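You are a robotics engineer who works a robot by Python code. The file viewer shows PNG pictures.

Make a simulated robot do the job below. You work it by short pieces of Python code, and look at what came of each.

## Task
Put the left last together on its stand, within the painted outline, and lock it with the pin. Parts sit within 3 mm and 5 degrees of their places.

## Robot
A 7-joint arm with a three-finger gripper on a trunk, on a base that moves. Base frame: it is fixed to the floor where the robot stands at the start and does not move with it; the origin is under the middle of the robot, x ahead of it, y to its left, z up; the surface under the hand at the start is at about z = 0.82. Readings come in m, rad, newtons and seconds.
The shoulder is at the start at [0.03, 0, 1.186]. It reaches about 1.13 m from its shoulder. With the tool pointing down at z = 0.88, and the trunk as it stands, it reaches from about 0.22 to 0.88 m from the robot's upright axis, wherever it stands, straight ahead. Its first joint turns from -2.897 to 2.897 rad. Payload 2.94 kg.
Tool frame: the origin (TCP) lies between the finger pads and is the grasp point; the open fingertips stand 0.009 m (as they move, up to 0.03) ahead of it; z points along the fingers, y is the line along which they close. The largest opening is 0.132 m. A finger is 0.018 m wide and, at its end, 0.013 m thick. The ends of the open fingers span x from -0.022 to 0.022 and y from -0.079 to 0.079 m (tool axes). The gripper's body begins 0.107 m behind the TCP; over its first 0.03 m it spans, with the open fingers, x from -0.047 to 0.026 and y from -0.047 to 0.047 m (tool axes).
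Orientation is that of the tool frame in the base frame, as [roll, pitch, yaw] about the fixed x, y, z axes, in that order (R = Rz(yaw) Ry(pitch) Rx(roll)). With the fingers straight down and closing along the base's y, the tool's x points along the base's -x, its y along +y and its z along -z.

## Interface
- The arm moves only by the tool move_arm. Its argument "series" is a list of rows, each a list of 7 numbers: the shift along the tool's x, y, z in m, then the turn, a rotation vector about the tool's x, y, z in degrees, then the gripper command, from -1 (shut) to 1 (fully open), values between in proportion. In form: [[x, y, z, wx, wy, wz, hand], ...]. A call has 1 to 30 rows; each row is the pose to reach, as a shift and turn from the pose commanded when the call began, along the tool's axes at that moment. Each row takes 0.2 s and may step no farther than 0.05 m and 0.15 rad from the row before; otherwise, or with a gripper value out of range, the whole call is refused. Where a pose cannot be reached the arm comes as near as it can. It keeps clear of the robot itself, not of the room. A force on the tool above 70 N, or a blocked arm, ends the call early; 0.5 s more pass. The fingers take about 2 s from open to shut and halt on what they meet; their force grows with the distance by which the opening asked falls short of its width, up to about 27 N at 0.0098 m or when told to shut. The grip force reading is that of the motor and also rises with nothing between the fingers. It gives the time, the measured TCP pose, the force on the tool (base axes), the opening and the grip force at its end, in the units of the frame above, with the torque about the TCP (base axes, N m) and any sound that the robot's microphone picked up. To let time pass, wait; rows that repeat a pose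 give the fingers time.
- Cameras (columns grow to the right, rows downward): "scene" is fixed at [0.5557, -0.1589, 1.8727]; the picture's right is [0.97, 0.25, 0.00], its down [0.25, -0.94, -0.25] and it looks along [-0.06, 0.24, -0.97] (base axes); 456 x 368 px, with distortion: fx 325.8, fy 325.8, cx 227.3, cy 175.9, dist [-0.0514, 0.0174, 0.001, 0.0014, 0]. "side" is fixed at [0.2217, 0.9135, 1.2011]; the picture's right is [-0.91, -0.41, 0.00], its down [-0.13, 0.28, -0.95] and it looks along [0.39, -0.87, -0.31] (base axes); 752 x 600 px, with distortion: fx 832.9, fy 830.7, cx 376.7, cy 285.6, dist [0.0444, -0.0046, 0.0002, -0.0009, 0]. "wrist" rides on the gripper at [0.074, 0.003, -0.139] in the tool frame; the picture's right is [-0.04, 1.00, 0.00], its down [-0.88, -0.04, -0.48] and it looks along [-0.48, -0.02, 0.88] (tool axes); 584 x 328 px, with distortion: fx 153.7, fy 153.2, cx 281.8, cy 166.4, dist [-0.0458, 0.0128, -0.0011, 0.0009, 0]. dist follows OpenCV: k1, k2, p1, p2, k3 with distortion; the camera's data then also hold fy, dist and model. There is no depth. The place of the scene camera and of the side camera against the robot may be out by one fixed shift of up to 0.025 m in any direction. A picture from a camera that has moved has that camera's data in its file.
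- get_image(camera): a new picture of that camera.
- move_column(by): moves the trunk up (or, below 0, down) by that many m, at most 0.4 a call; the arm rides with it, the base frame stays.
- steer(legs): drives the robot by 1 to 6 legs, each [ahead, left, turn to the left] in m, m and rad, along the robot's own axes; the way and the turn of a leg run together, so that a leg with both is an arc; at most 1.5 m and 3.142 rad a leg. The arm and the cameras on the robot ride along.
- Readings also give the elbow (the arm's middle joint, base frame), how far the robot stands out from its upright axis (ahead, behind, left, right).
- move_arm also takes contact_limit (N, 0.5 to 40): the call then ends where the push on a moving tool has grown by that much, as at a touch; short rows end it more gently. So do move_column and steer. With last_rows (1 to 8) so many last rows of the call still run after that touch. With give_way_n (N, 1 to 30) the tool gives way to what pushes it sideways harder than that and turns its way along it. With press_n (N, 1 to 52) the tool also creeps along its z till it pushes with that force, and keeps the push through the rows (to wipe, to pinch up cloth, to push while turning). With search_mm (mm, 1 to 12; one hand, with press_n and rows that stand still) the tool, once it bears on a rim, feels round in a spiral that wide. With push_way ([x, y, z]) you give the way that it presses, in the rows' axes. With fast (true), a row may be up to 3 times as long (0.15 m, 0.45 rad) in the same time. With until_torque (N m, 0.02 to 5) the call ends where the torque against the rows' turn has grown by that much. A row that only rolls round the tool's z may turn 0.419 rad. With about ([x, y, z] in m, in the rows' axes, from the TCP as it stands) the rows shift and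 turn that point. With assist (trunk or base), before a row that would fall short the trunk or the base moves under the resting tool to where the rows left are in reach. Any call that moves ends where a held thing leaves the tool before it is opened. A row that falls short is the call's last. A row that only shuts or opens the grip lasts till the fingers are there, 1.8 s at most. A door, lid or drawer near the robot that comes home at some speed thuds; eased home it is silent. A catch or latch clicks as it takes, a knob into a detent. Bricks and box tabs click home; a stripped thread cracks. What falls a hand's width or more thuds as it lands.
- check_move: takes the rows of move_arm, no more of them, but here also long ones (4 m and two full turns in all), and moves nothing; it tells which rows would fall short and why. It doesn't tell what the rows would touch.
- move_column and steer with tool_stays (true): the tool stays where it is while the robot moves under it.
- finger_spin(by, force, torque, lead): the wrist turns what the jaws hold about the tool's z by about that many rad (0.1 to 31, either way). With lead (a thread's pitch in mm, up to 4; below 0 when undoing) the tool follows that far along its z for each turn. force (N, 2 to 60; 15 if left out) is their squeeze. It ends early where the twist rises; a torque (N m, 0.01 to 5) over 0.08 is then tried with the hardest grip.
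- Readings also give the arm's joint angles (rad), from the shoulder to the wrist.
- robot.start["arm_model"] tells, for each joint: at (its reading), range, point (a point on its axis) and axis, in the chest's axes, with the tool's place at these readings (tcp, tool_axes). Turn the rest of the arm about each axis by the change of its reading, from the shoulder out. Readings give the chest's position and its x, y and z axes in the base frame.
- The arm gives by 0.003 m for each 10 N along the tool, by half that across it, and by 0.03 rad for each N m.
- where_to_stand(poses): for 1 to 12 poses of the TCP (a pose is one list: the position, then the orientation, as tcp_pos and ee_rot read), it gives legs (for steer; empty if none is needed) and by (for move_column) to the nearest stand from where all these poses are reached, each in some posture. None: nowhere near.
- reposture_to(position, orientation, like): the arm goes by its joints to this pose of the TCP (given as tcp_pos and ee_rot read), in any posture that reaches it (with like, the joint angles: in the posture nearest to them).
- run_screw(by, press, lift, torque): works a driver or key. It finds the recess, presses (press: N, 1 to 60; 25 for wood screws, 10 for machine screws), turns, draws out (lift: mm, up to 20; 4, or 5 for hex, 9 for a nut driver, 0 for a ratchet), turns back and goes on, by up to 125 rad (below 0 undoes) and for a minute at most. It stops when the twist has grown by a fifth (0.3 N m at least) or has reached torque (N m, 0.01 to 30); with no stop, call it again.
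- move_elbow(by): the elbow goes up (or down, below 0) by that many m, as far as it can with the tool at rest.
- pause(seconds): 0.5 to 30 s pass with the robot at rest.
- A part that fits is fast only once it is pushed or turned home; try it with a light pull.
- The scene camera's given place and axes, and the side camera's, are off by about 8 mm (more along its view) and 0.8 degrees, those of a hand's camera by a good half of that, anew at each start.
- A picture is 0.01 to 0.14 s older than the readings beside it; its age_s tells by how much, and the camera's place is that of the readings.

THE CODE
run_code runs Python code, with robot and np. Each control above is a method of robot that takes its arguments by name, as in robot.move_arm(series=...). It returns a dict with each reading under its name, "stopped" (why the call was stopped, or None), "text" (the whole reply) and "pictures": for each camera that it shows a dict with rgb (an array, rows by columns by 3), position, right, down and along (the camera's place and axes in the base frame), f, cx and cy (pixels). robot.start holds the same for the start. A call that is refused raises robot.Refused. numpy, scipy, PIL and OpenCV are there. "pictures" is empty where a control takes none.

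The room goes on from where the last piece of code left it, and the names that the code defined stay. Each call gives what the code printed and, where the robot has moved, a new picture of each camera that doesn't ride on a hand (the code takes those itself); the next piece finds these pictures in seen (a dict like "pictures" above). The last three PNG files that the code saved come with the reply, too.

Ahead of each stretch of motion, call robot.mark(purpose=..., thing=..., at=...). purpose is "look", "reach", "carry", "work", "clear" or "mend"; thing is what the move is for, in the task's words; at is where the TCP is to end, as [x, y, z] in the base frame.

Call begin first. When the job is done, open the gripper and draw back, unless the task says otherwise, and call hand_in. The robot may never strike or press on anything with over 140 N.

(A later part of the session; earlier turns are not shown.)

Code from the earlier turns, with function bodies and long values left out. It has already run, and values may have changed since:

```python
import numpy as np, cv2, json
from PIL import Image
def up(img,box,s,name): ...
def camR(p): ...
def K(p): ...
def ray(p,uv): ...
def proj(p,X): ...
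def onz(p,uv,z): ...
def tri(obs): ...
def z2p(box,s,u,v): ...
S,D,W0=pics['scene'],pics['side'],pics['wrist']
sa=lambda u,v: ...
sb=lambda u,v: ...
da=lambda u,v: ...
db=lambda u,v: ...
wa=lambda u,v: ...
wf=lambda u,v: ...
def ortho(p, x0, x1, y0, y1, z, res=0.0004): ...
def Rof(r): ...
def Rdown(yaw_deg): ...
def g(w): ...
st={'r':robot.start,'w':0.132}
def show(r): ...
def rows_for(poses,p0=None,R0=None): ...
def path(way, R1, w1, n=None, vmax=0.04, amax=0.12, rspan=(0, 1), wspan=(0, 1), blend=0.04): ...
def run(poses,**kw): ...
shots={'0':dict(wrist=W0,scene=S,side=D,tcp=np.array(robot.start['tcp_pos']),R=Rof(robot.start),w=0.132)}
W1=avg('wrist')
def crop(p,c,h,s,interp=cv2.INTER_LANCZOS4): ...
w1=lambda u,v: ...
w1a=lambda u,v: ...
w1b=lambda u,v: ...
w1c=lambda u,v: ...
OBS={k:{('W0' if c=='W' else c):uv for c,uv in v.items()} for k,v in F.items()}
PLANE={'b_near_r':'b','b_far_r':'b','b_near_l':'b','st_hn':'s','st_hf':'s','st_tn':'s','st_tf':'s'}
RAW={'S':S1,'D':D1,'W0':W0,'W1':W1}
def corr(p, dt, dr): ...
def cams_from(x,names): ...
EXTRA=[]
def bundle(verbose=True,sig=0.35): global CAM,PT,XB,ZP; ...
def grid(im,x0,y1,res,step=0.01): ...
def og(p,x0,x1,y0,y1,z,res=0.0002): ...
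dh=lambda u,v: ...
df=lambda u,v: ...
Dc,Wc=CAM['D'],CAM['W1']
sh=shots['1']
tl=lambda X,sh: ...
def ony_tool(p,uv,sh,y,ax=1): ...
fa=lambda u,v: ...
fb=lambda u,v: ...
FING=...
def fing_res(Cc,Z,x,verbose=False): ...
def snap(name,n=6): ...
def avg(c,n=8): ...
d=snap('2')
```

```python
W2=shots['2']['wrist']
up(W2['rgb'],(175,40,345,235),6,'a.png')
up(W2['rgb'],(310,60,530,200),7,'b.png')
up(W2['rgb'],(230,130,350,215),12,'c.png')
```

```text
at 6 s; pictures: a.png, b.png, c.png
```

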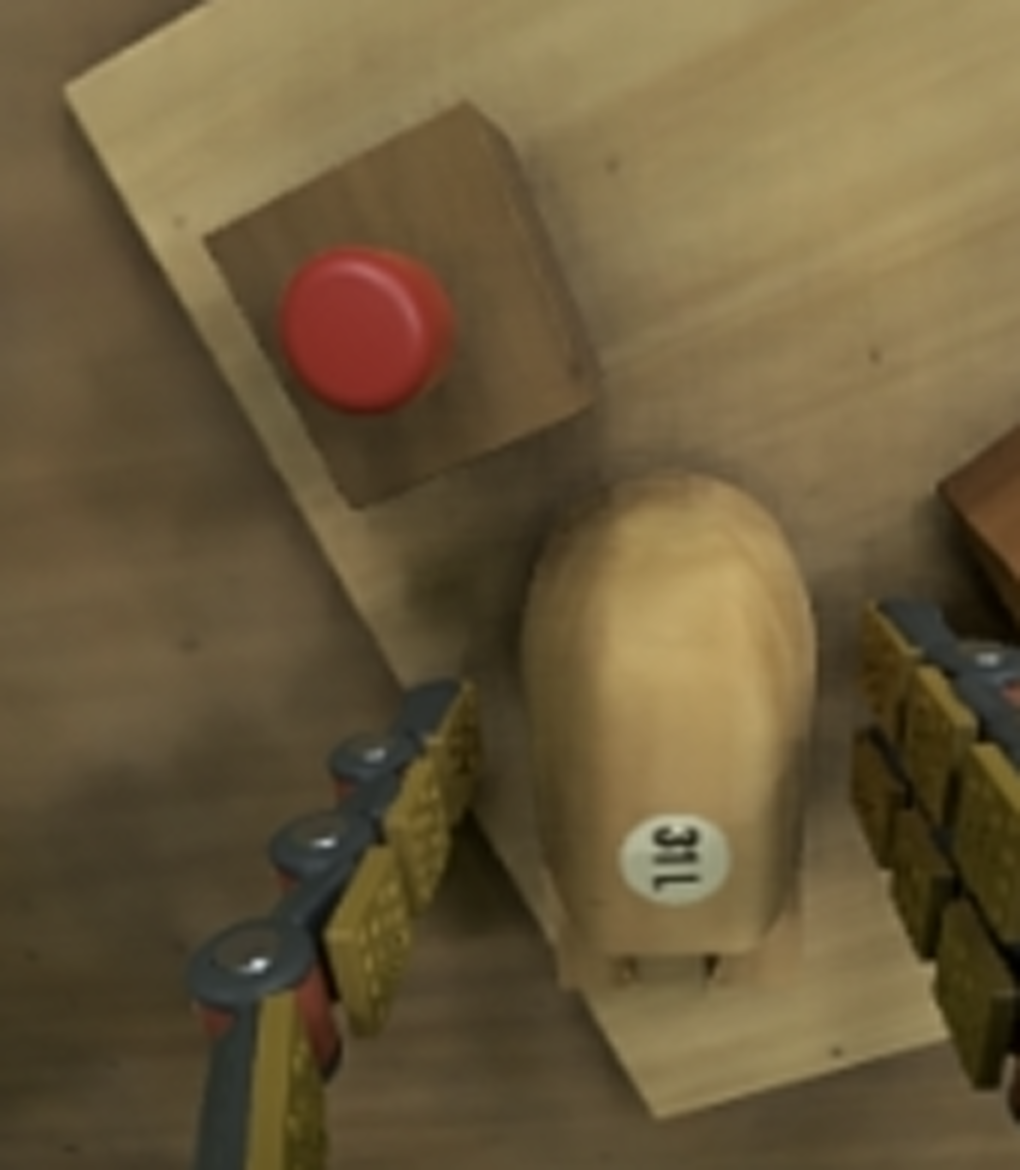

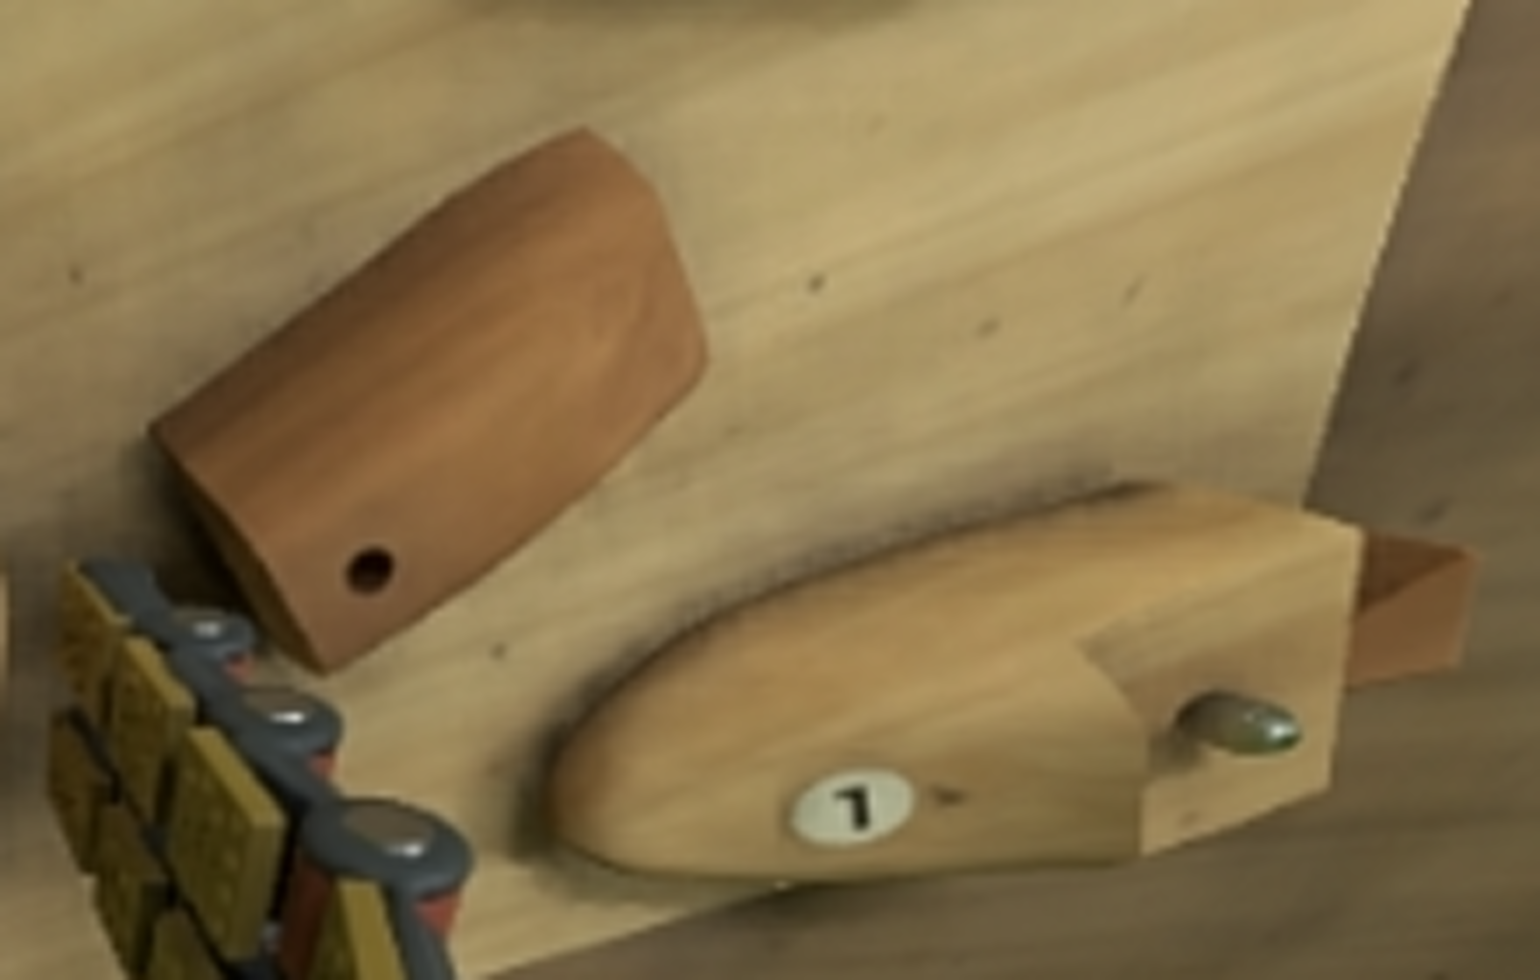

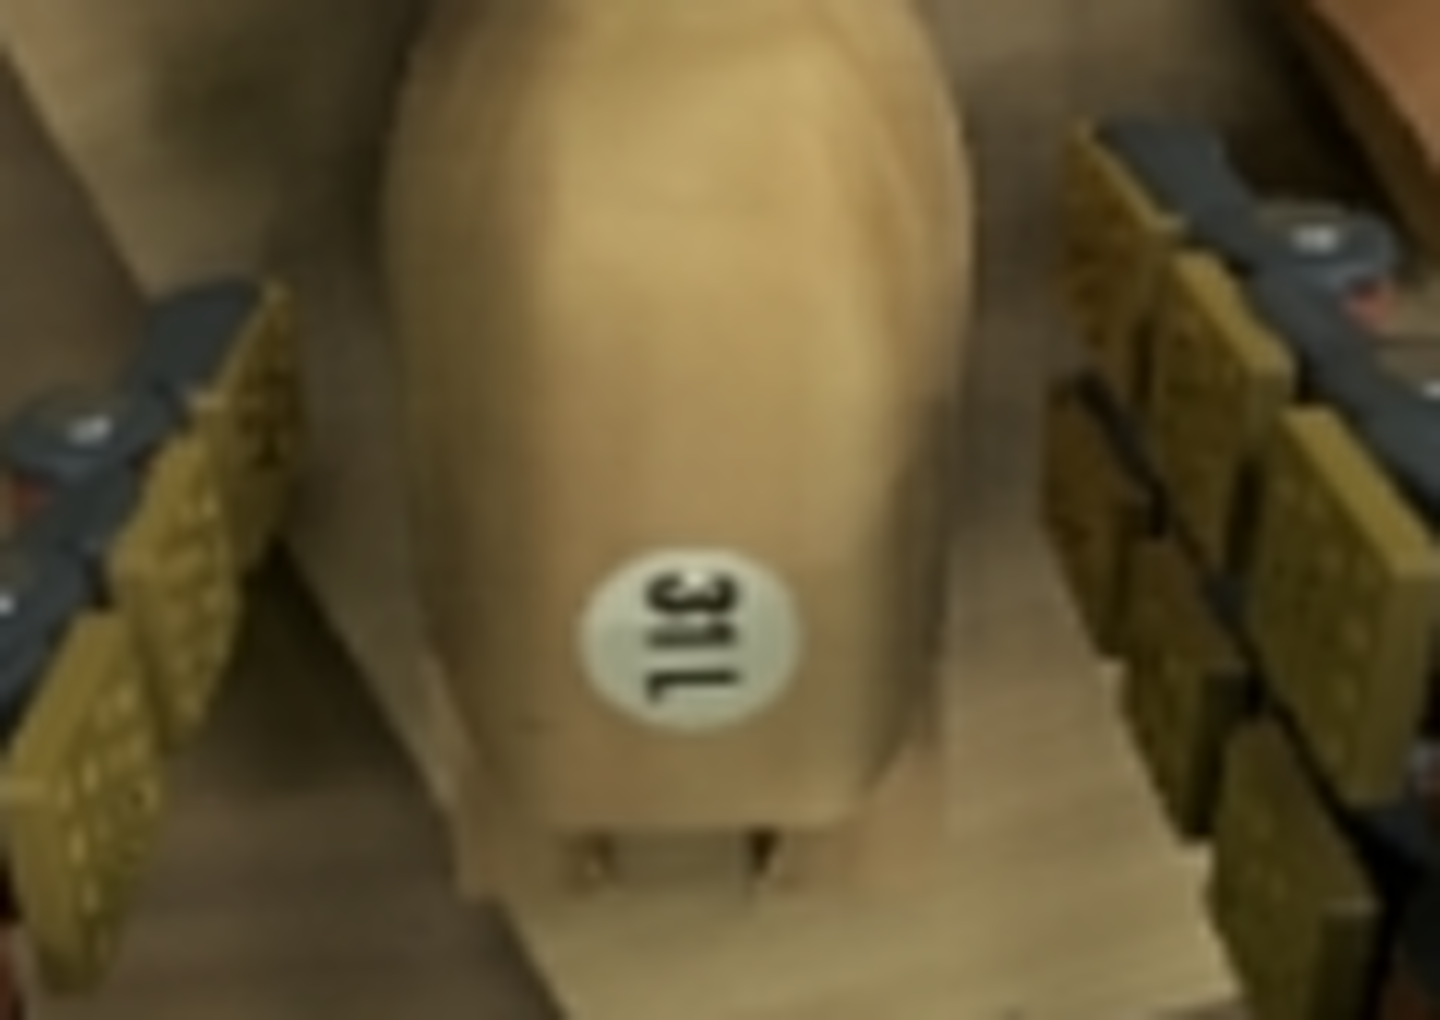

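```python
w2a=lambda u,v:z2p((175,40),6,u,v); w2b=lambda u,v:z2p((310,60),7,u,v); w2c=lambda u,v:z2p((230,130),12,u,v); w2f=lambda u,v:z2p((0,0),2.5,u,v)
RAW['W2']=W2
for k,uv in dict(b_near_r=w2a(63,89),b_far_r=w2a(658,1118),pb1=w2a(202,238),pb2=w2a(467,100),pb3=w2a(358,510),heel_lab=w2c(690,639),inst_hole=w2b(370,569),fB_lab=w2b(853,806),pin=w2a(352,331),st_hf=w2f(137,499)).items(): OBS[k]['W2']=uv
OBS['k1']=dict(W1=w1b(584,157),W2=w2b(75,274));OBS['k2']=dict(W1=w1a(403,531),W2=w2a(613,164));OBS['k3']=dict(W1=w1b(1023,164),W2=w2b(815,284));OBS['k4']=dict(W1=w1b(577,686),W2=w2a(837,1051));OBS['k5']=dict(W1=w1b(122,65),W2=w2a(180,221))
for k in ['k1','k2','k3','k4','k5']: PLANE[k]='b'
OBS['tenB1']=dict(W2=w2b(1476,552),D=da(283,603)); OBS['tenB2']=dict(W2=w2b(1460,663),D=da(184,607))
OBS['fB_c1']=dict(W2=w2b(1362,528),D=da(339,553),W1=w1b(1303,318)); OBS['fB_c2']=dict(W2=w2b(1329,789),D=da(112,578),W1=w1b(1335,463))
FING.append(('2',[('W2',-1,0,1,w2c(288,285)),('W2',-1,0,-1,w2c(305,500)),('W2',1,1,1,w2c(1068,125)),('W2',1,1,-1,w2c(1058,290)),('W2',1,-1,1,w2c(1047,385)),('W2',1,-1,-1,w2c(1040,520))]))
bundle(); fing_res(CAM,None,None,True)
robot.mark(purpose='reach',thing='heel part of the last',at=[0.605,0.2795,0.869])
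r=robot.move_arm(series=[[0,0,0,0,0,0,-1]]); st['r']=r; st['w']=0; show(r)
d=snap('3')
up(d['wrist']['rgb'],(230,110,350,215),10,'a.png')
up(d['side']['rgb'],(210,325,410,430),7,'b.png')
```

```text
cost 170.43638785561706 wrist [-0.0046 -0.004  -0.0053] [-0.4482 -0.1919 -0.0104] sd [0.0005 0.0021 0.0038] [0.0968 0.0939 0.1405]
scene [-0.0018 -0.0014  0.0008] [ 0.4911 -0.0891  0.1642] side [-0.0029  0.0009  0.0065] [0.0091 0.6154 0.6309] shift [ 0.0075  0.0015 -0.0093] {'t': np.float64(0.82), 'b': np.float64(0.8327059760919738), 's': np.float64(0.8362712390033024)} [0.02   0.0044 0.0045]
b_near_r [0.5075 0.1728 0.8326] {'S': (-0.1, -0.0), 'D': (-0.3, -0.7), 'W0': (-0.1, 0.1), 'W1': (0.1, -0.0), 'W2': (0.0, -0.1)}
b_far_r [0.7372 0.2901 0.8328] {'S': (-0.0, 0.1), 'D': (-0.2, 0.3), 'W0': (-0.2, 0.0), 'W1': (-0.0, -0.1), 'W2': (-0.0, -0.0)}
b_near_l [0.3725 0.4367 0.8327] {'D': (-0.2, 0.2), 'W0': (-0.0, 0.1), 'W1': (-0.0, -0.2), 'S': (0.1, 0.2)}
pin [0.535  0.2361 0.8979] {'S': (-0.1, 0.2), 'D': (0.5, 0.1), 'W0': (0.5, 0.2), 'W1': (-0.3, 0.1), 'W2': (0.1, 0.0)}
heel_lab [0.6024 0.2792 0.8992] {'S': (0.2, 0.1), 'D': (-0.0, -0.1), 'W0': (0.1, -0.0), 'W1': (0.1, -0.1), 'W2': (-0.0, -0.0)}
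inst_hole [0.5689 0.3517 0.8668] {'S': (-0.2, 0.0), 'D': (0.3, 0.1), 'W0': (-0.0, -0.1), 'W1': (0.1, 0.1), 'W2': (-0.0, 0.2)}
fA_lab [0.4563 0.3755 0.861 ] {'S': (-0.2, -0.1), 'D': (-0.1, -0.0), 'W0': (0.1, -0.2), 'W1': (-0.1, 0.1)}
fB_lab [0.6034 0.4509 0.862 ] {'S': (0.2, -0.3), 'D': (0.1, -0.0), 'W1': (0.1, -0.1), 'W2': (-0.1, 0.1)}
st_hn [ 0.612  -0.061   0.8363] {'S': (-0.2, 0.0), 'D': (-0.2, 0.2), 'W1': (-0.0, -0.0)}
st_hf [ 0.7088 -0.0679  0.8362] {'S': (0.1, -0.2), 'D': (0.2, -0.8), 'W1': (0.1, -0.0), 'W2': (-0.0, 0.1)}
st_tn [ 0.5956 -0.3014  0.8362] {'S': (0.2, -0.3), 'D': (0.3, 0.2), 'W0': (-0.5, 0.4)}
st_tf [ 0.6936 -0.3095  0.8363] {'S': (-0.2, 0.3), 'D': (-0.1, 0.6), 'W0': (0.2, -0.3), 'W1': (0.0, 0.1)}
pb1 [0.5271 0.2095 0.8723] {'W1': (-0.2, -0.4), 'D': (-0.1, -0.1), 'W2': (0.1, 0.1)}
pb2 [0.509  0.2448 0.8723] {'W1': (-1.4, 0.7), 'D': (-0.1, 0.1), 'W2': (0.3, -0.3)}
pb3 [0.5618 0.2284 0.8726] {'W1': (-0.2, 0.0), 'D': (-0.1, -0.1), 'W2': (0.1, -0.1)}
tenA1 [0.4129 0.4443 0.8639] {'W1': (-0.0, -0.1), 'D': (-0.1, 0.0)}
tenA2 [0.4327 0.4522 0.8636] {'W1': (0.0, 0.0), 'D': (0.0, 0.0)}
h_f+ [0.6562 0.3111 0.8644] {'D': (-0.1, -0.0), 'W1': (-0.0, -0.1)}
h_m+ [0.6572 0.2929 0.8652] {'D': (0.1, 0.0), 'W1': (0.0, 0.1)}
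h_m- [0.6594 0.278  0.8642] {'D': (0.1, 0.1), 'W1': (0.0, 0.1)}
h_b+ [0.6427 0.2951 0.8651] {'D': (-0.1, -0.1), 'W1': (-0.0, -0.1)}
h_b- [0.6458 0.2734 0.8646] {'D': (0.1, 0.1), 'W1': (0.0, 0.1)}
h_f- [0.6603 0.2621 0.8656] {'D': (-0.1, -0.0), 'W1': (-0.0, -0.1)}
k1 [0.5367 0.3103 0.8327] {'W1': (0.2, -0.1), 'W2': (-0.1, 0.1)}
k2 [0.5111 0.2615 0.8327] {'W1': (0.9, 18.7), 'W2': (-0.3, -0.4)}
k3 [0.5268 0.4267 0.8327] {'W1': (0.0, 0.1), 'W2': (-0.0, -0.1)}
k4 [0.7073 0.3354 0.8327] {'W1': (0.2, -0.1), 'W2': (-0.1, 0.0)}
k5 [0.5252 0.1891 0.8327] {'W1': (0.1, -0.1), 'W2': (-0.0, 0.1)}
tenB1 [0.5529 0.5138 0.8637] {'W2': (-0.1, -0.5), 'D': (-0.6, -0.4)}
tenB2 [0.5701 0.5254 0.865 ] {'W2': (0.0, 0.4), 'D': (0.4, 0.3)}
fB_c1 [0.5511 0.494  0.8651] {'W2': (0.0, 0.2), 'D': (-0.1, 0.0), 'W1': (-0.1, -0.6)}
fB_c2 [0.5919 0.5232 0.8657] {'W2': (0.2, -0.0), 'D': (0.3, 0.3), 'W1': (-0.3, 1.0)}
1 ztip 0.018252963469797566 [ 0.2  0.2  0.1 -0.8  0.2 -0.5 -0.2  0.  -0.4 -0.2 -0.2  0.2 -0.4 -0.   0.6 -0.5]
2 ztip 0.021184913036994157 [-0.   1.1  0.4 -4.1  0.1  1.  -0.1  1.2  0.3  0.2 -0.   1. ]
t 7.7 tcp [0.6054 0.279  0.8689] yaw 7.37 zaxis [ 0.      0.0077 -1.    ] F [0.4, 0.7, 0.3] T [-0.03, -0.03, 0.0] w 0.0531 gf 26.4 stopped None
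at 8 s; pictures: scene, side, a.png, b.png
```

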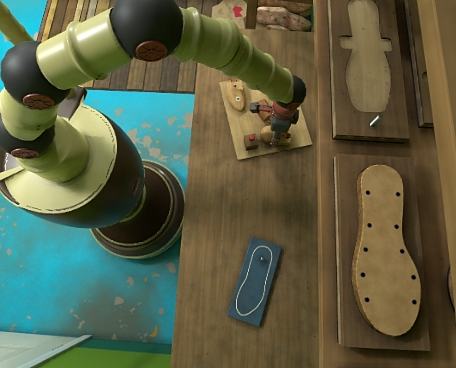

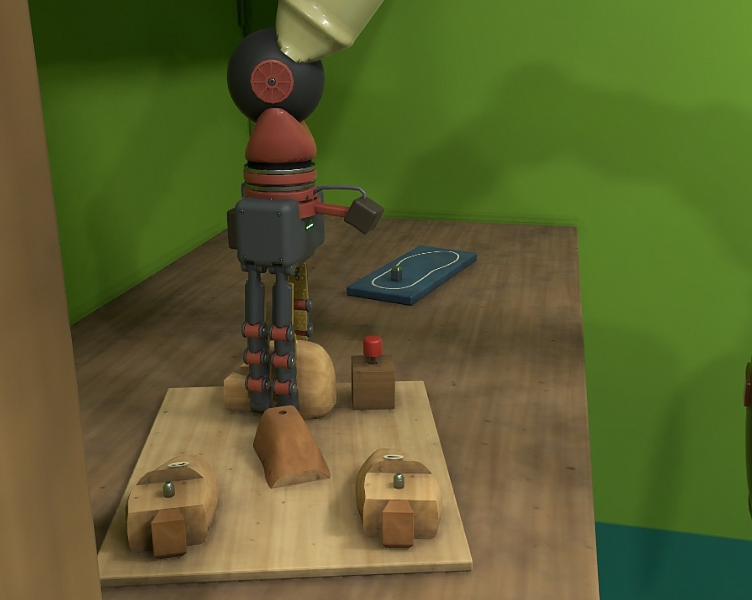

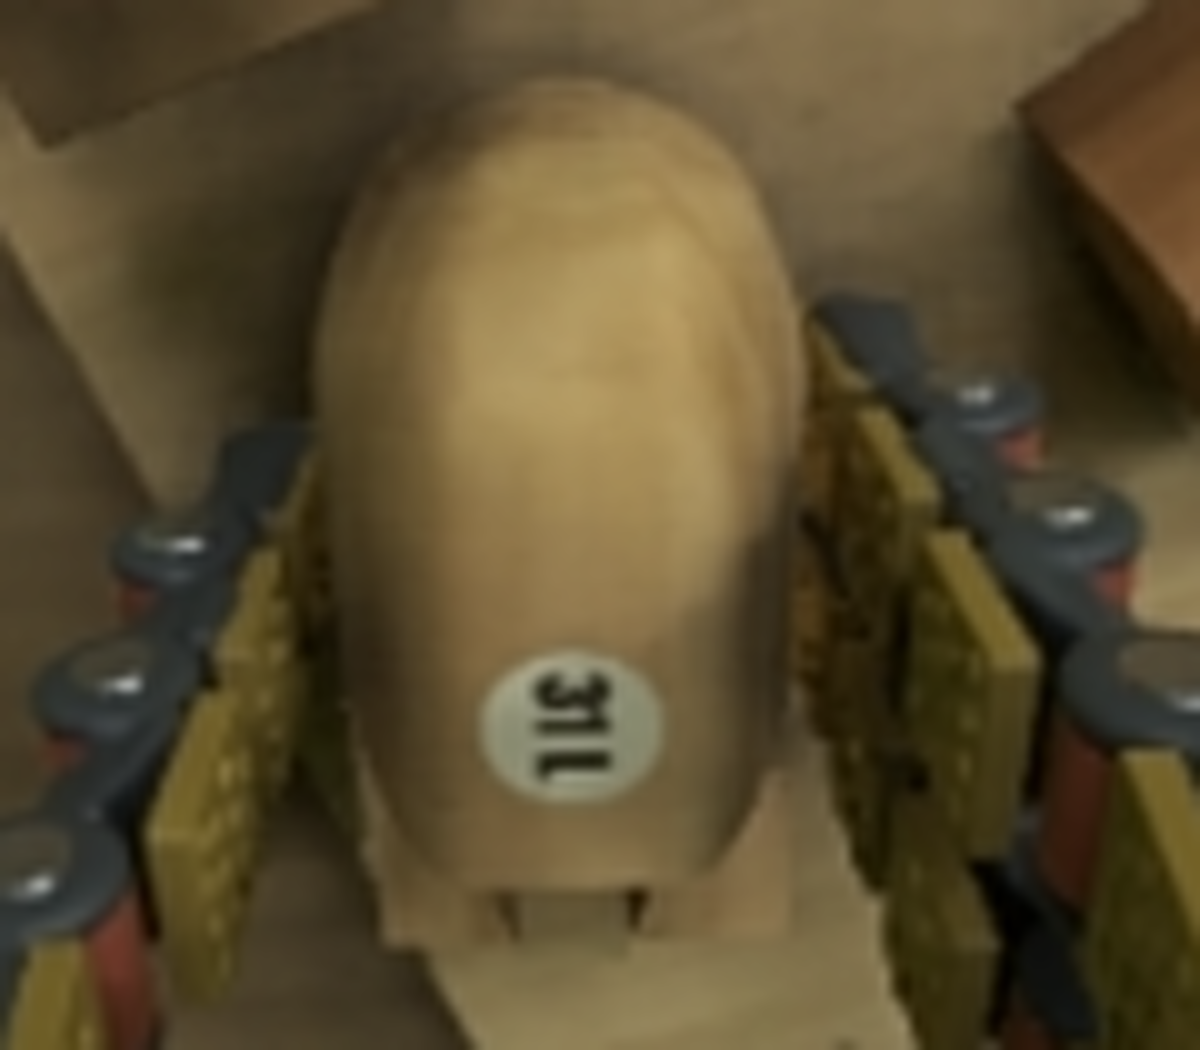

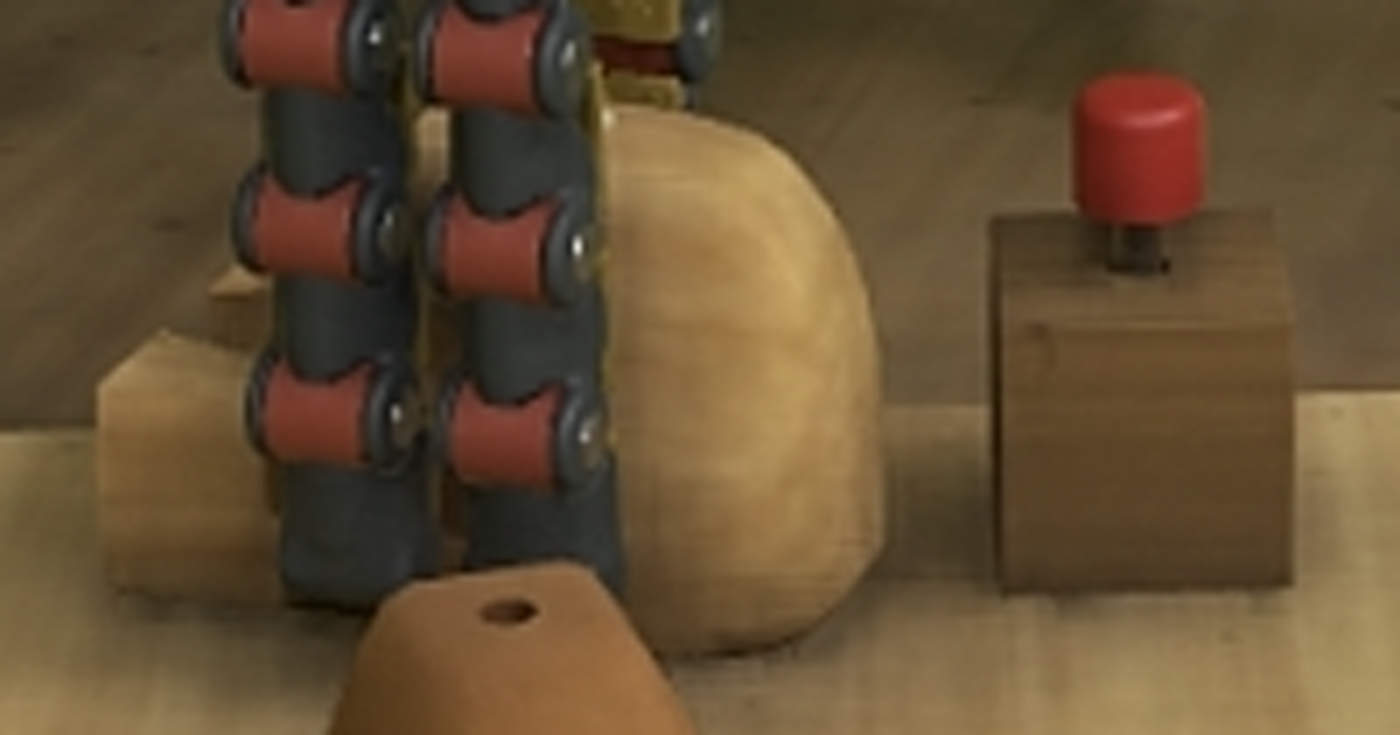

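```python
del OBS['k2']; del OBS['pb2']['W1']; del OBS['fB_c2']['W1']; del OBS['fB_c1']['W1']
FING[1][1].pop(1)
bundle(False)
def orthoF(p,o,yaw,a0,a1,b0,b1,z,res=0.0002,step=0.01):
    # picture right = along (a), up = left (b), of a frame at o with yaw
    c,s=np.cos(np.radians(yaw)),np.sin(np.radians(yaw))
    A,B=np.meshgrid(np.arange(a0,a1,res),np.arange(b1,b0,-res))
    P=np.c_[(o[0]+c*A-s*B).ravel(),(o[1]+s*A+c*B).ravel(),np.full(A.size,z)]
    uv=proj(p,P).astype(np.float32).reshape(*A.shape,2)
    im=cv2.remap(p['rgb'],uv[...,0],uv[...,1],cv2.INTER_CUBIC)
    return grid(im,a0,b1,res,step) if step else im
sp=onz(CAM['D'],db(430,312),ZP['s']); print(sp)
yawS=-93.8
ims=[orthoF(CAM[c],sp,yawS,-0.07,0.2,-0.055,0.055,ZP['s']) for c in ['S','D','W1']]
Image.fromarray(np.vstack(ims)).save('a.png')
oB=(PT['fB_c1']+PT['fB_c2'])/2; v=PT['fB_c2']-PT['fB_c1']; print(oB,np.degrees(np.arctan2(v[1],v[0]))-90)
v=PT['tenB2']-PT['tenB1']; print(np.degrees(np.arctan2(v[1],v[0]))-90)
Sc0=dict(CAM['S']); Sc0['rgb']=S['rgb']
ims=[orthoF(c,oB,-55,-0.03,0.15,-0.055,0.055,ZP['b']+0.012) for c in [Sc0,CAM['W2'],CAM['W1']]]
Image.fromarray(np.vstack(ims)).save('b.png')
```

```text
cost 31.776131019458763 wrist [-0.0047 -0.0041 -0.0049] [-0.4511 -0.1931 -0.0874] sd [0.0005 0.002  0.0037] [0.0973 0.0942 0.1384]
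scene [-0.0013 -0.0017  0.0008] [ 0.467  -0.0908  0.0933] side [-0.0022  0.0009  0.0073] [0.0267 0.5436 0.6095] shift [ 0.0073  0.0012 -0.0098] {'t': np.float64(0.82), 'b': np.float64(0.832549575759763), 's': np.float64(0.83618812154856)} [0.02   0.0042 0.0043]
[ 0.6607 -0.1266  0.8362]
[0.5714 0.5079 0.865 ] -54.66745699827321
-55.76481330918899
at 8 s; pictures: a.png, b.png
```

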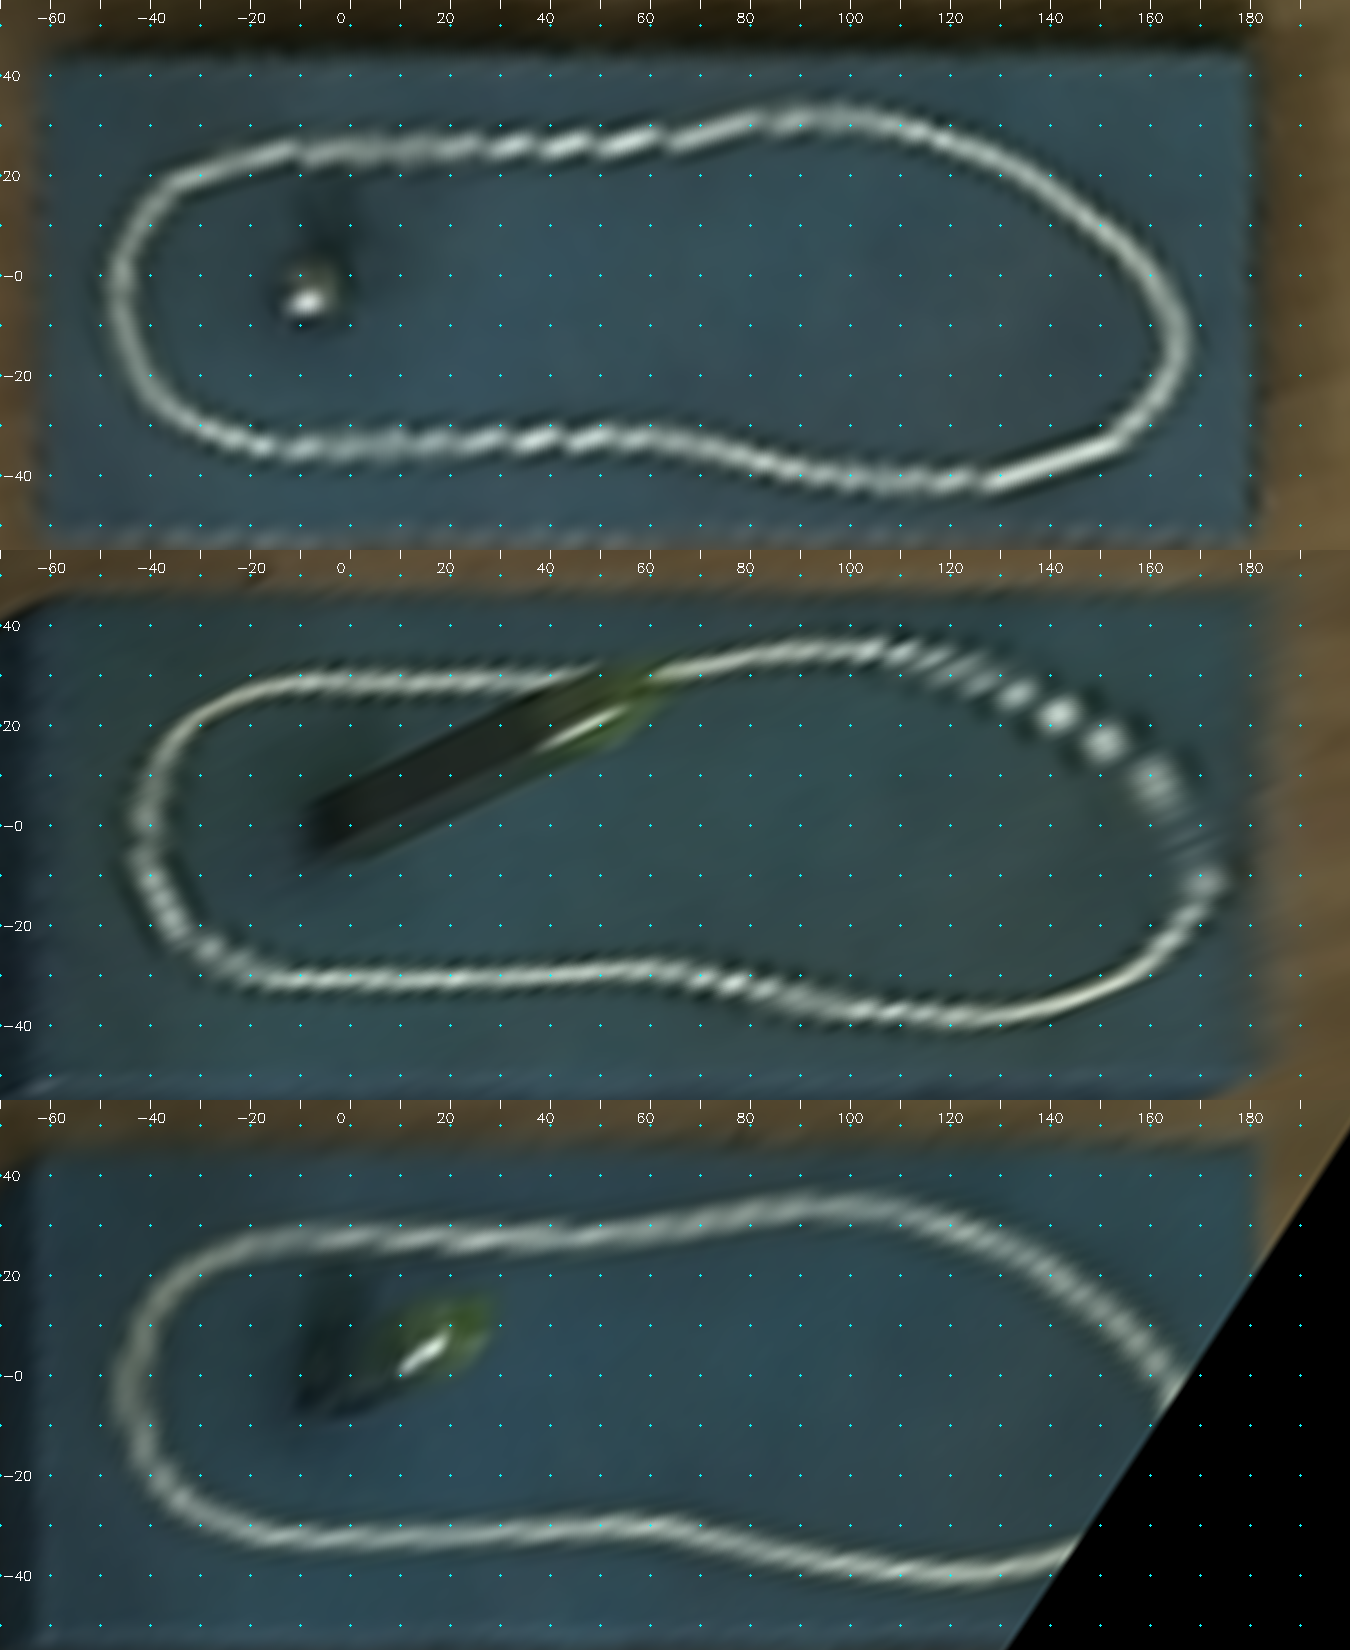

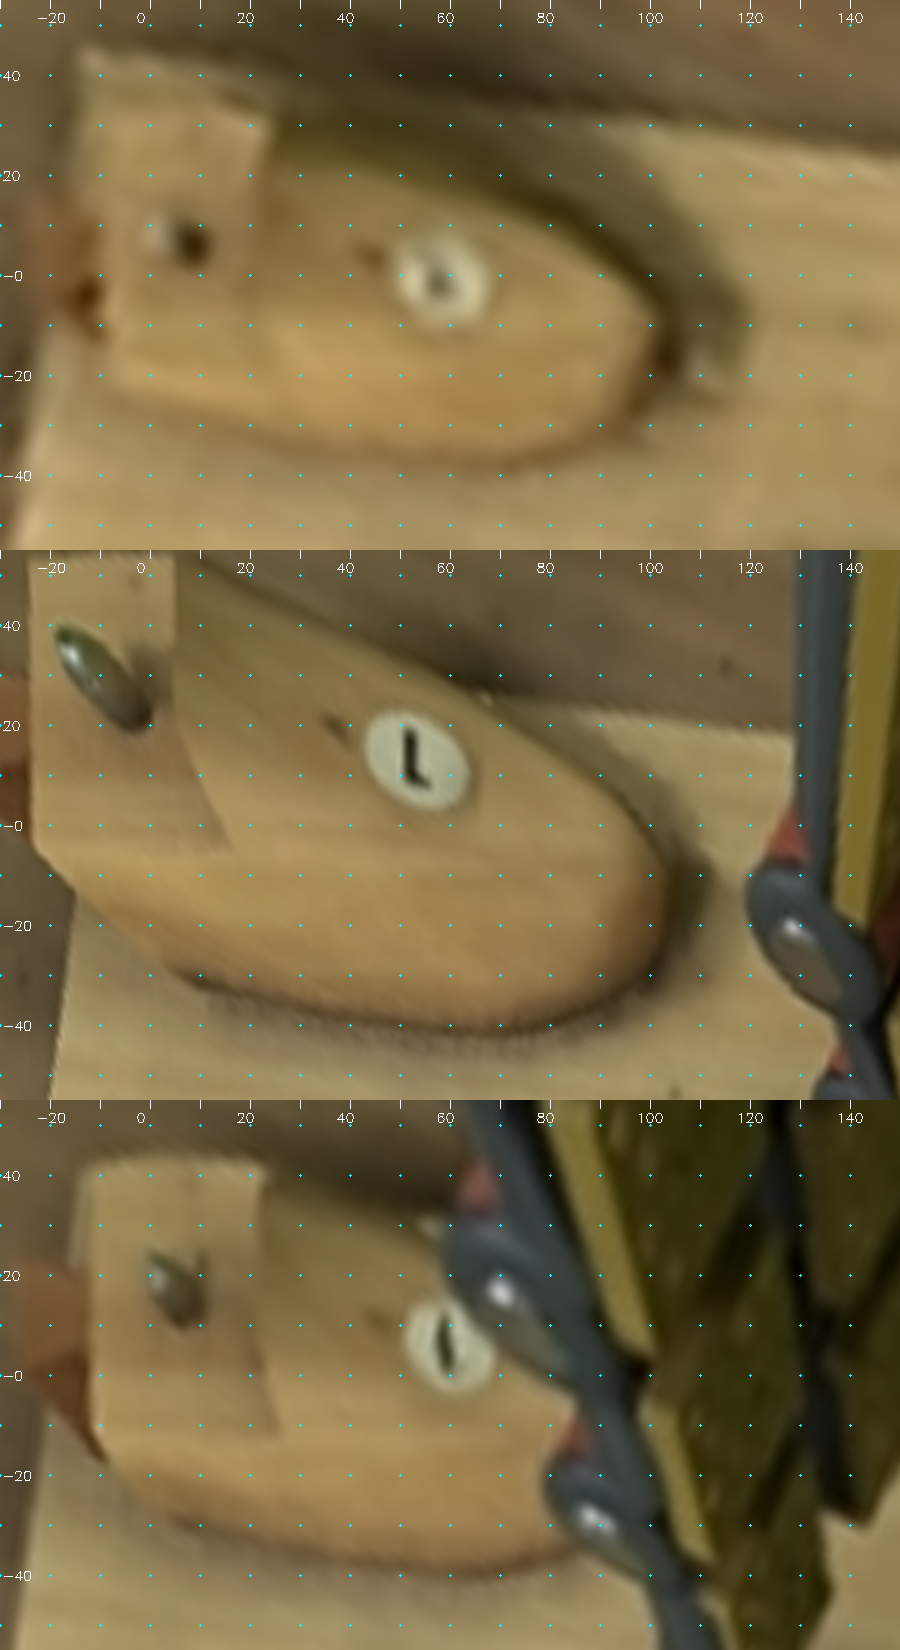

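```python
S3=shots['3']['scene']; D3=shots['3']['side']
up(S3['rgb'],(230,0,456,368),3.5,'a.png')
im=np.clip((D3['rgb'].astype(float)/255)**0.6*255,0,255).astype(np.uint8)
up(im,(0,0,450,340),3,'b.png')
Sx=CAM['S']; lat=np.array([0.9671,0.2543,0])
print('far edge',[ (onz(CAM['W1'],wf(*q),0.82)) for q in [(125,514),(400,498),(875,470)]],[ (onz(CAM['W1'],wf(*q),0.82)-Sx['position'])@lat for q in [(125,514),(400,498),(875,470)]])
print('side corner',onz(CAM['D'],[254,211],0.82),onz(CAM['D'],[577,227],0.82))
for z in [1.2,1.3,1.4,1.5]:
    print(z,'sole',np.linalg.norm(onz(Sx,[378,164],z)-onz(Sx,[392,337],z)),'insole',np.linalg.norm(onz(Sx,[362,-2],z)-onz(Sx,[369,112],z)),'edge',[(onz(Sx,q,z)-Sx['position'])@lat for q in [(314,10),(319,360)]])
print(st['r']['text'])
```

```text
far edge [array([ 1.117 , -0.4778,  0.82  ]), array([1.0058, 0.0368, 0.82  ]), array([0.8582, 0.7914, 0.82  ])] [np.float64(0.4556138942052576), np.float64(0.4790283375755736), np.float64(0.5281361124861059)]
side corner [ 1.1169 -0.4881  0.82  ] [ 0.4962 -0.594   0.82  ]
1.2 sole 0.341682980617663 insole 0.3170823110873742 edge [np.float64(0.21401360356751978), np.float64(0.1682356738031692)]
1.3 sole 0.29011744567378894 insole 0.2692294184355266 edge [np.float64(0.18171546002734115), np.float64(0.14284616654523863)]
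1.4 sole 0.2385519107299149 insole 0.22137652578367914 edge [np.float64(0.14941731648716255), np.float64(0.11745665928730804)]
1.5 sole 0.1869863757860408 insole 0.17352363313183147 edge [np.float64(0.11711917294698393), np.float64(0.09206715202937735)]
time_s: 7.7
tcp_pos: [0.6054, 0.279, 0.8689]
ee_rot: [3.134, 0.001, -3.013]
contact_force: [0.4, 0.7, 0.3]
mean force: [-0.19, -0.02, 0.08]
ft_torque: [-0.03, -0.03, 0.0]
width: 0.0531
grip_force: 26.4
joint angles: [-0.449, 0.632, 0.414, 1.438, 0.01, 0.649, 0.311]
elbow: [0.3433, 0.1486, 1.4448]
joints allow a turn about the tool's z of: [2.618, -3.316]
trunk travel left (down, up): [-0.25, 0.29]
robot x, y, heading: [0.0016, 0.0028, -0.001]
stands out: [0.67, 0.27, 0.337, 0.27]
chest position: [0.0062, 0.003, 1.1845]
chest axes: [[1.0, 0.0, -0.0053], [0.0, 1.0, -0.0033], [0.0053, 0.0033, 1.0]]
at 8 s; pictures: a.png, b.png
```

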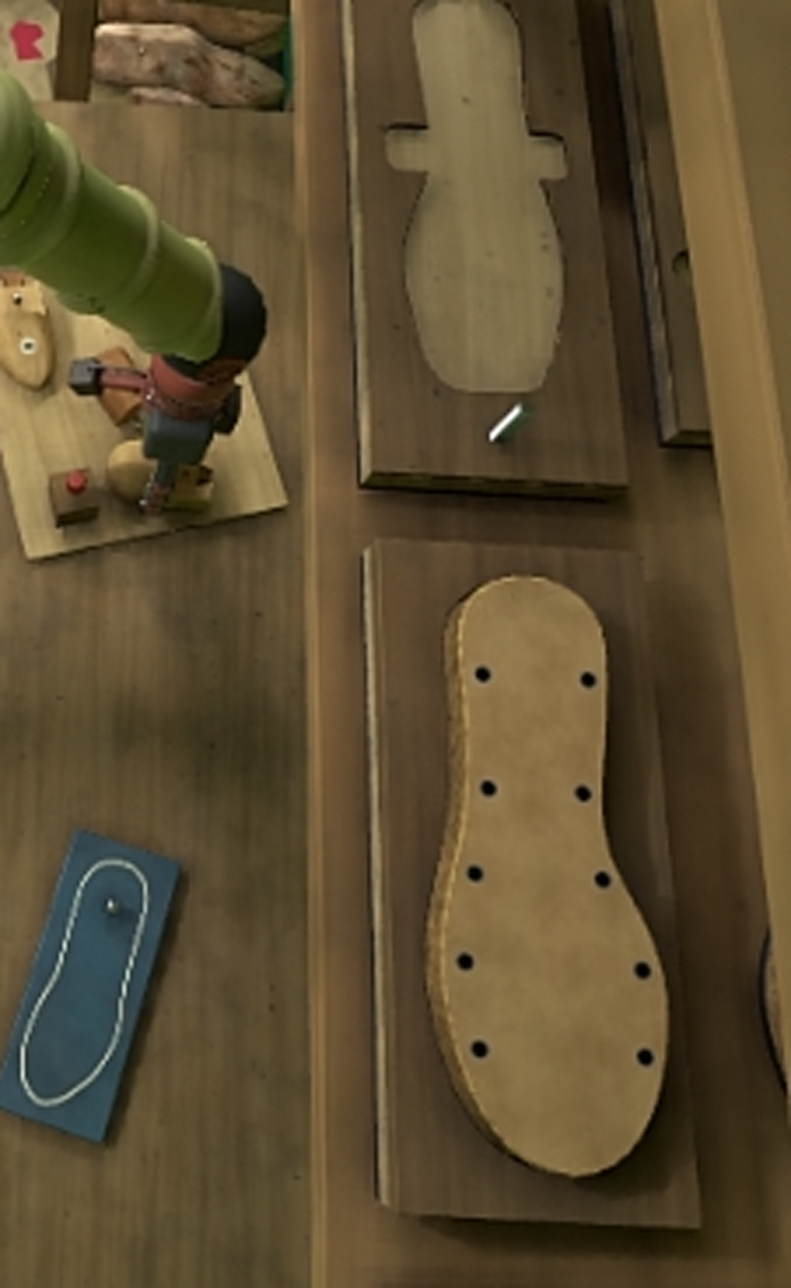

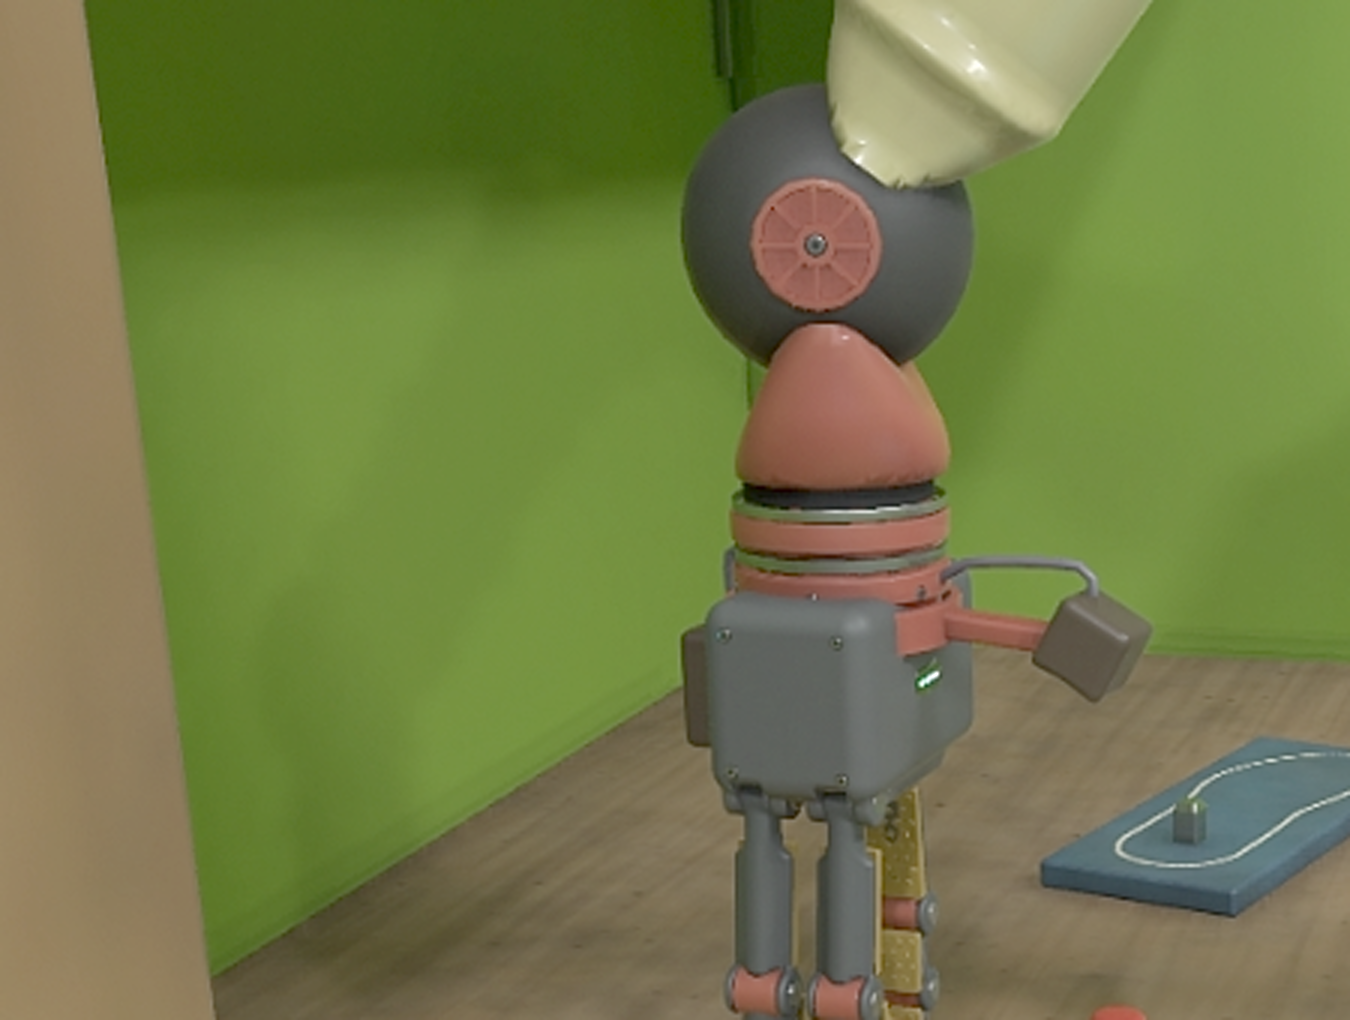

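```python
robot.mark(purpose='carry',thing='heel part of the last, to the spindle on the stand',at=[0.6575,-0.136,0.872])
p=st['r']['tcp_pos']
P=path([[p[0],p[1],0.958],[0.6575,-0.136,0.958],[0.6575,-0.136,0.912]],Rdown(-93.4),0,vmax=0.04,amax=0.14,rspan=(0.15,0.9),blend=0.04)
print(len(P)); print(robot.check_move(series=rows_for(P))['text'])
r=run(P); print(r['text'])
d=snap('4')
up(d['wrist']['rgb'],(0,0,584,328),2.5,'a.png')
up(d['side']['rgb'],(335,190,495,315),7,'b.png')
up(d['wrist']['rgb'],(210,60,370,260),6,'c.png')
```

```text
23
every row is in reach
t 9.7 tcp [0.6091 0.2475 0.9548] yaw -0.66 zaxis [ 0.0001  0.0046 -1.    ] F [0.0, -0.4, 0.4] T [-0.07, 0.01, 0.02] w 0.0125 gf 1.6 stopped stopped in row 8: the held thing left the tool; the commanded pose is now the measured one
time_s: 9.7
tcp_pos: [0.6091, 0.2475, 0.9548]
ee_rot: [3.137, 0.0, 3.13]
contact_force: [0.0, -0.4, 0.4]
ft_torque: [-0.07, 0.01, 0.02]
width: 0.0125
grip_force: 1.6
joint angles: [-0.398, 0.49, 0.38, 1.499, 0.01, 0.759, 0.403]
elbow: [0.3095, 0.1187, 1.4949]
joints allow a turn about the tool's z of: [2.618, -3.316]
trunk travel left (down, up): [-0.25, 0.29]
robot x, y, heading: [0.0016, 0.0028, -0.001]
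stands out: [0.672, 0.27, 0.304, 0.27]
chest position: [0.0064, 0.0064, 1.1847]
chest axes: [[1.0, -0.0003, -0.0051], [0.0002, 1.0, -0.0048], [0.0051, 0.0048, 1.0]]
stopped in row 8: the held thing left the tool; the commanded pose is now the measured one
at 10 s; pictures: scene, side, a.png, b.png, c.png
```

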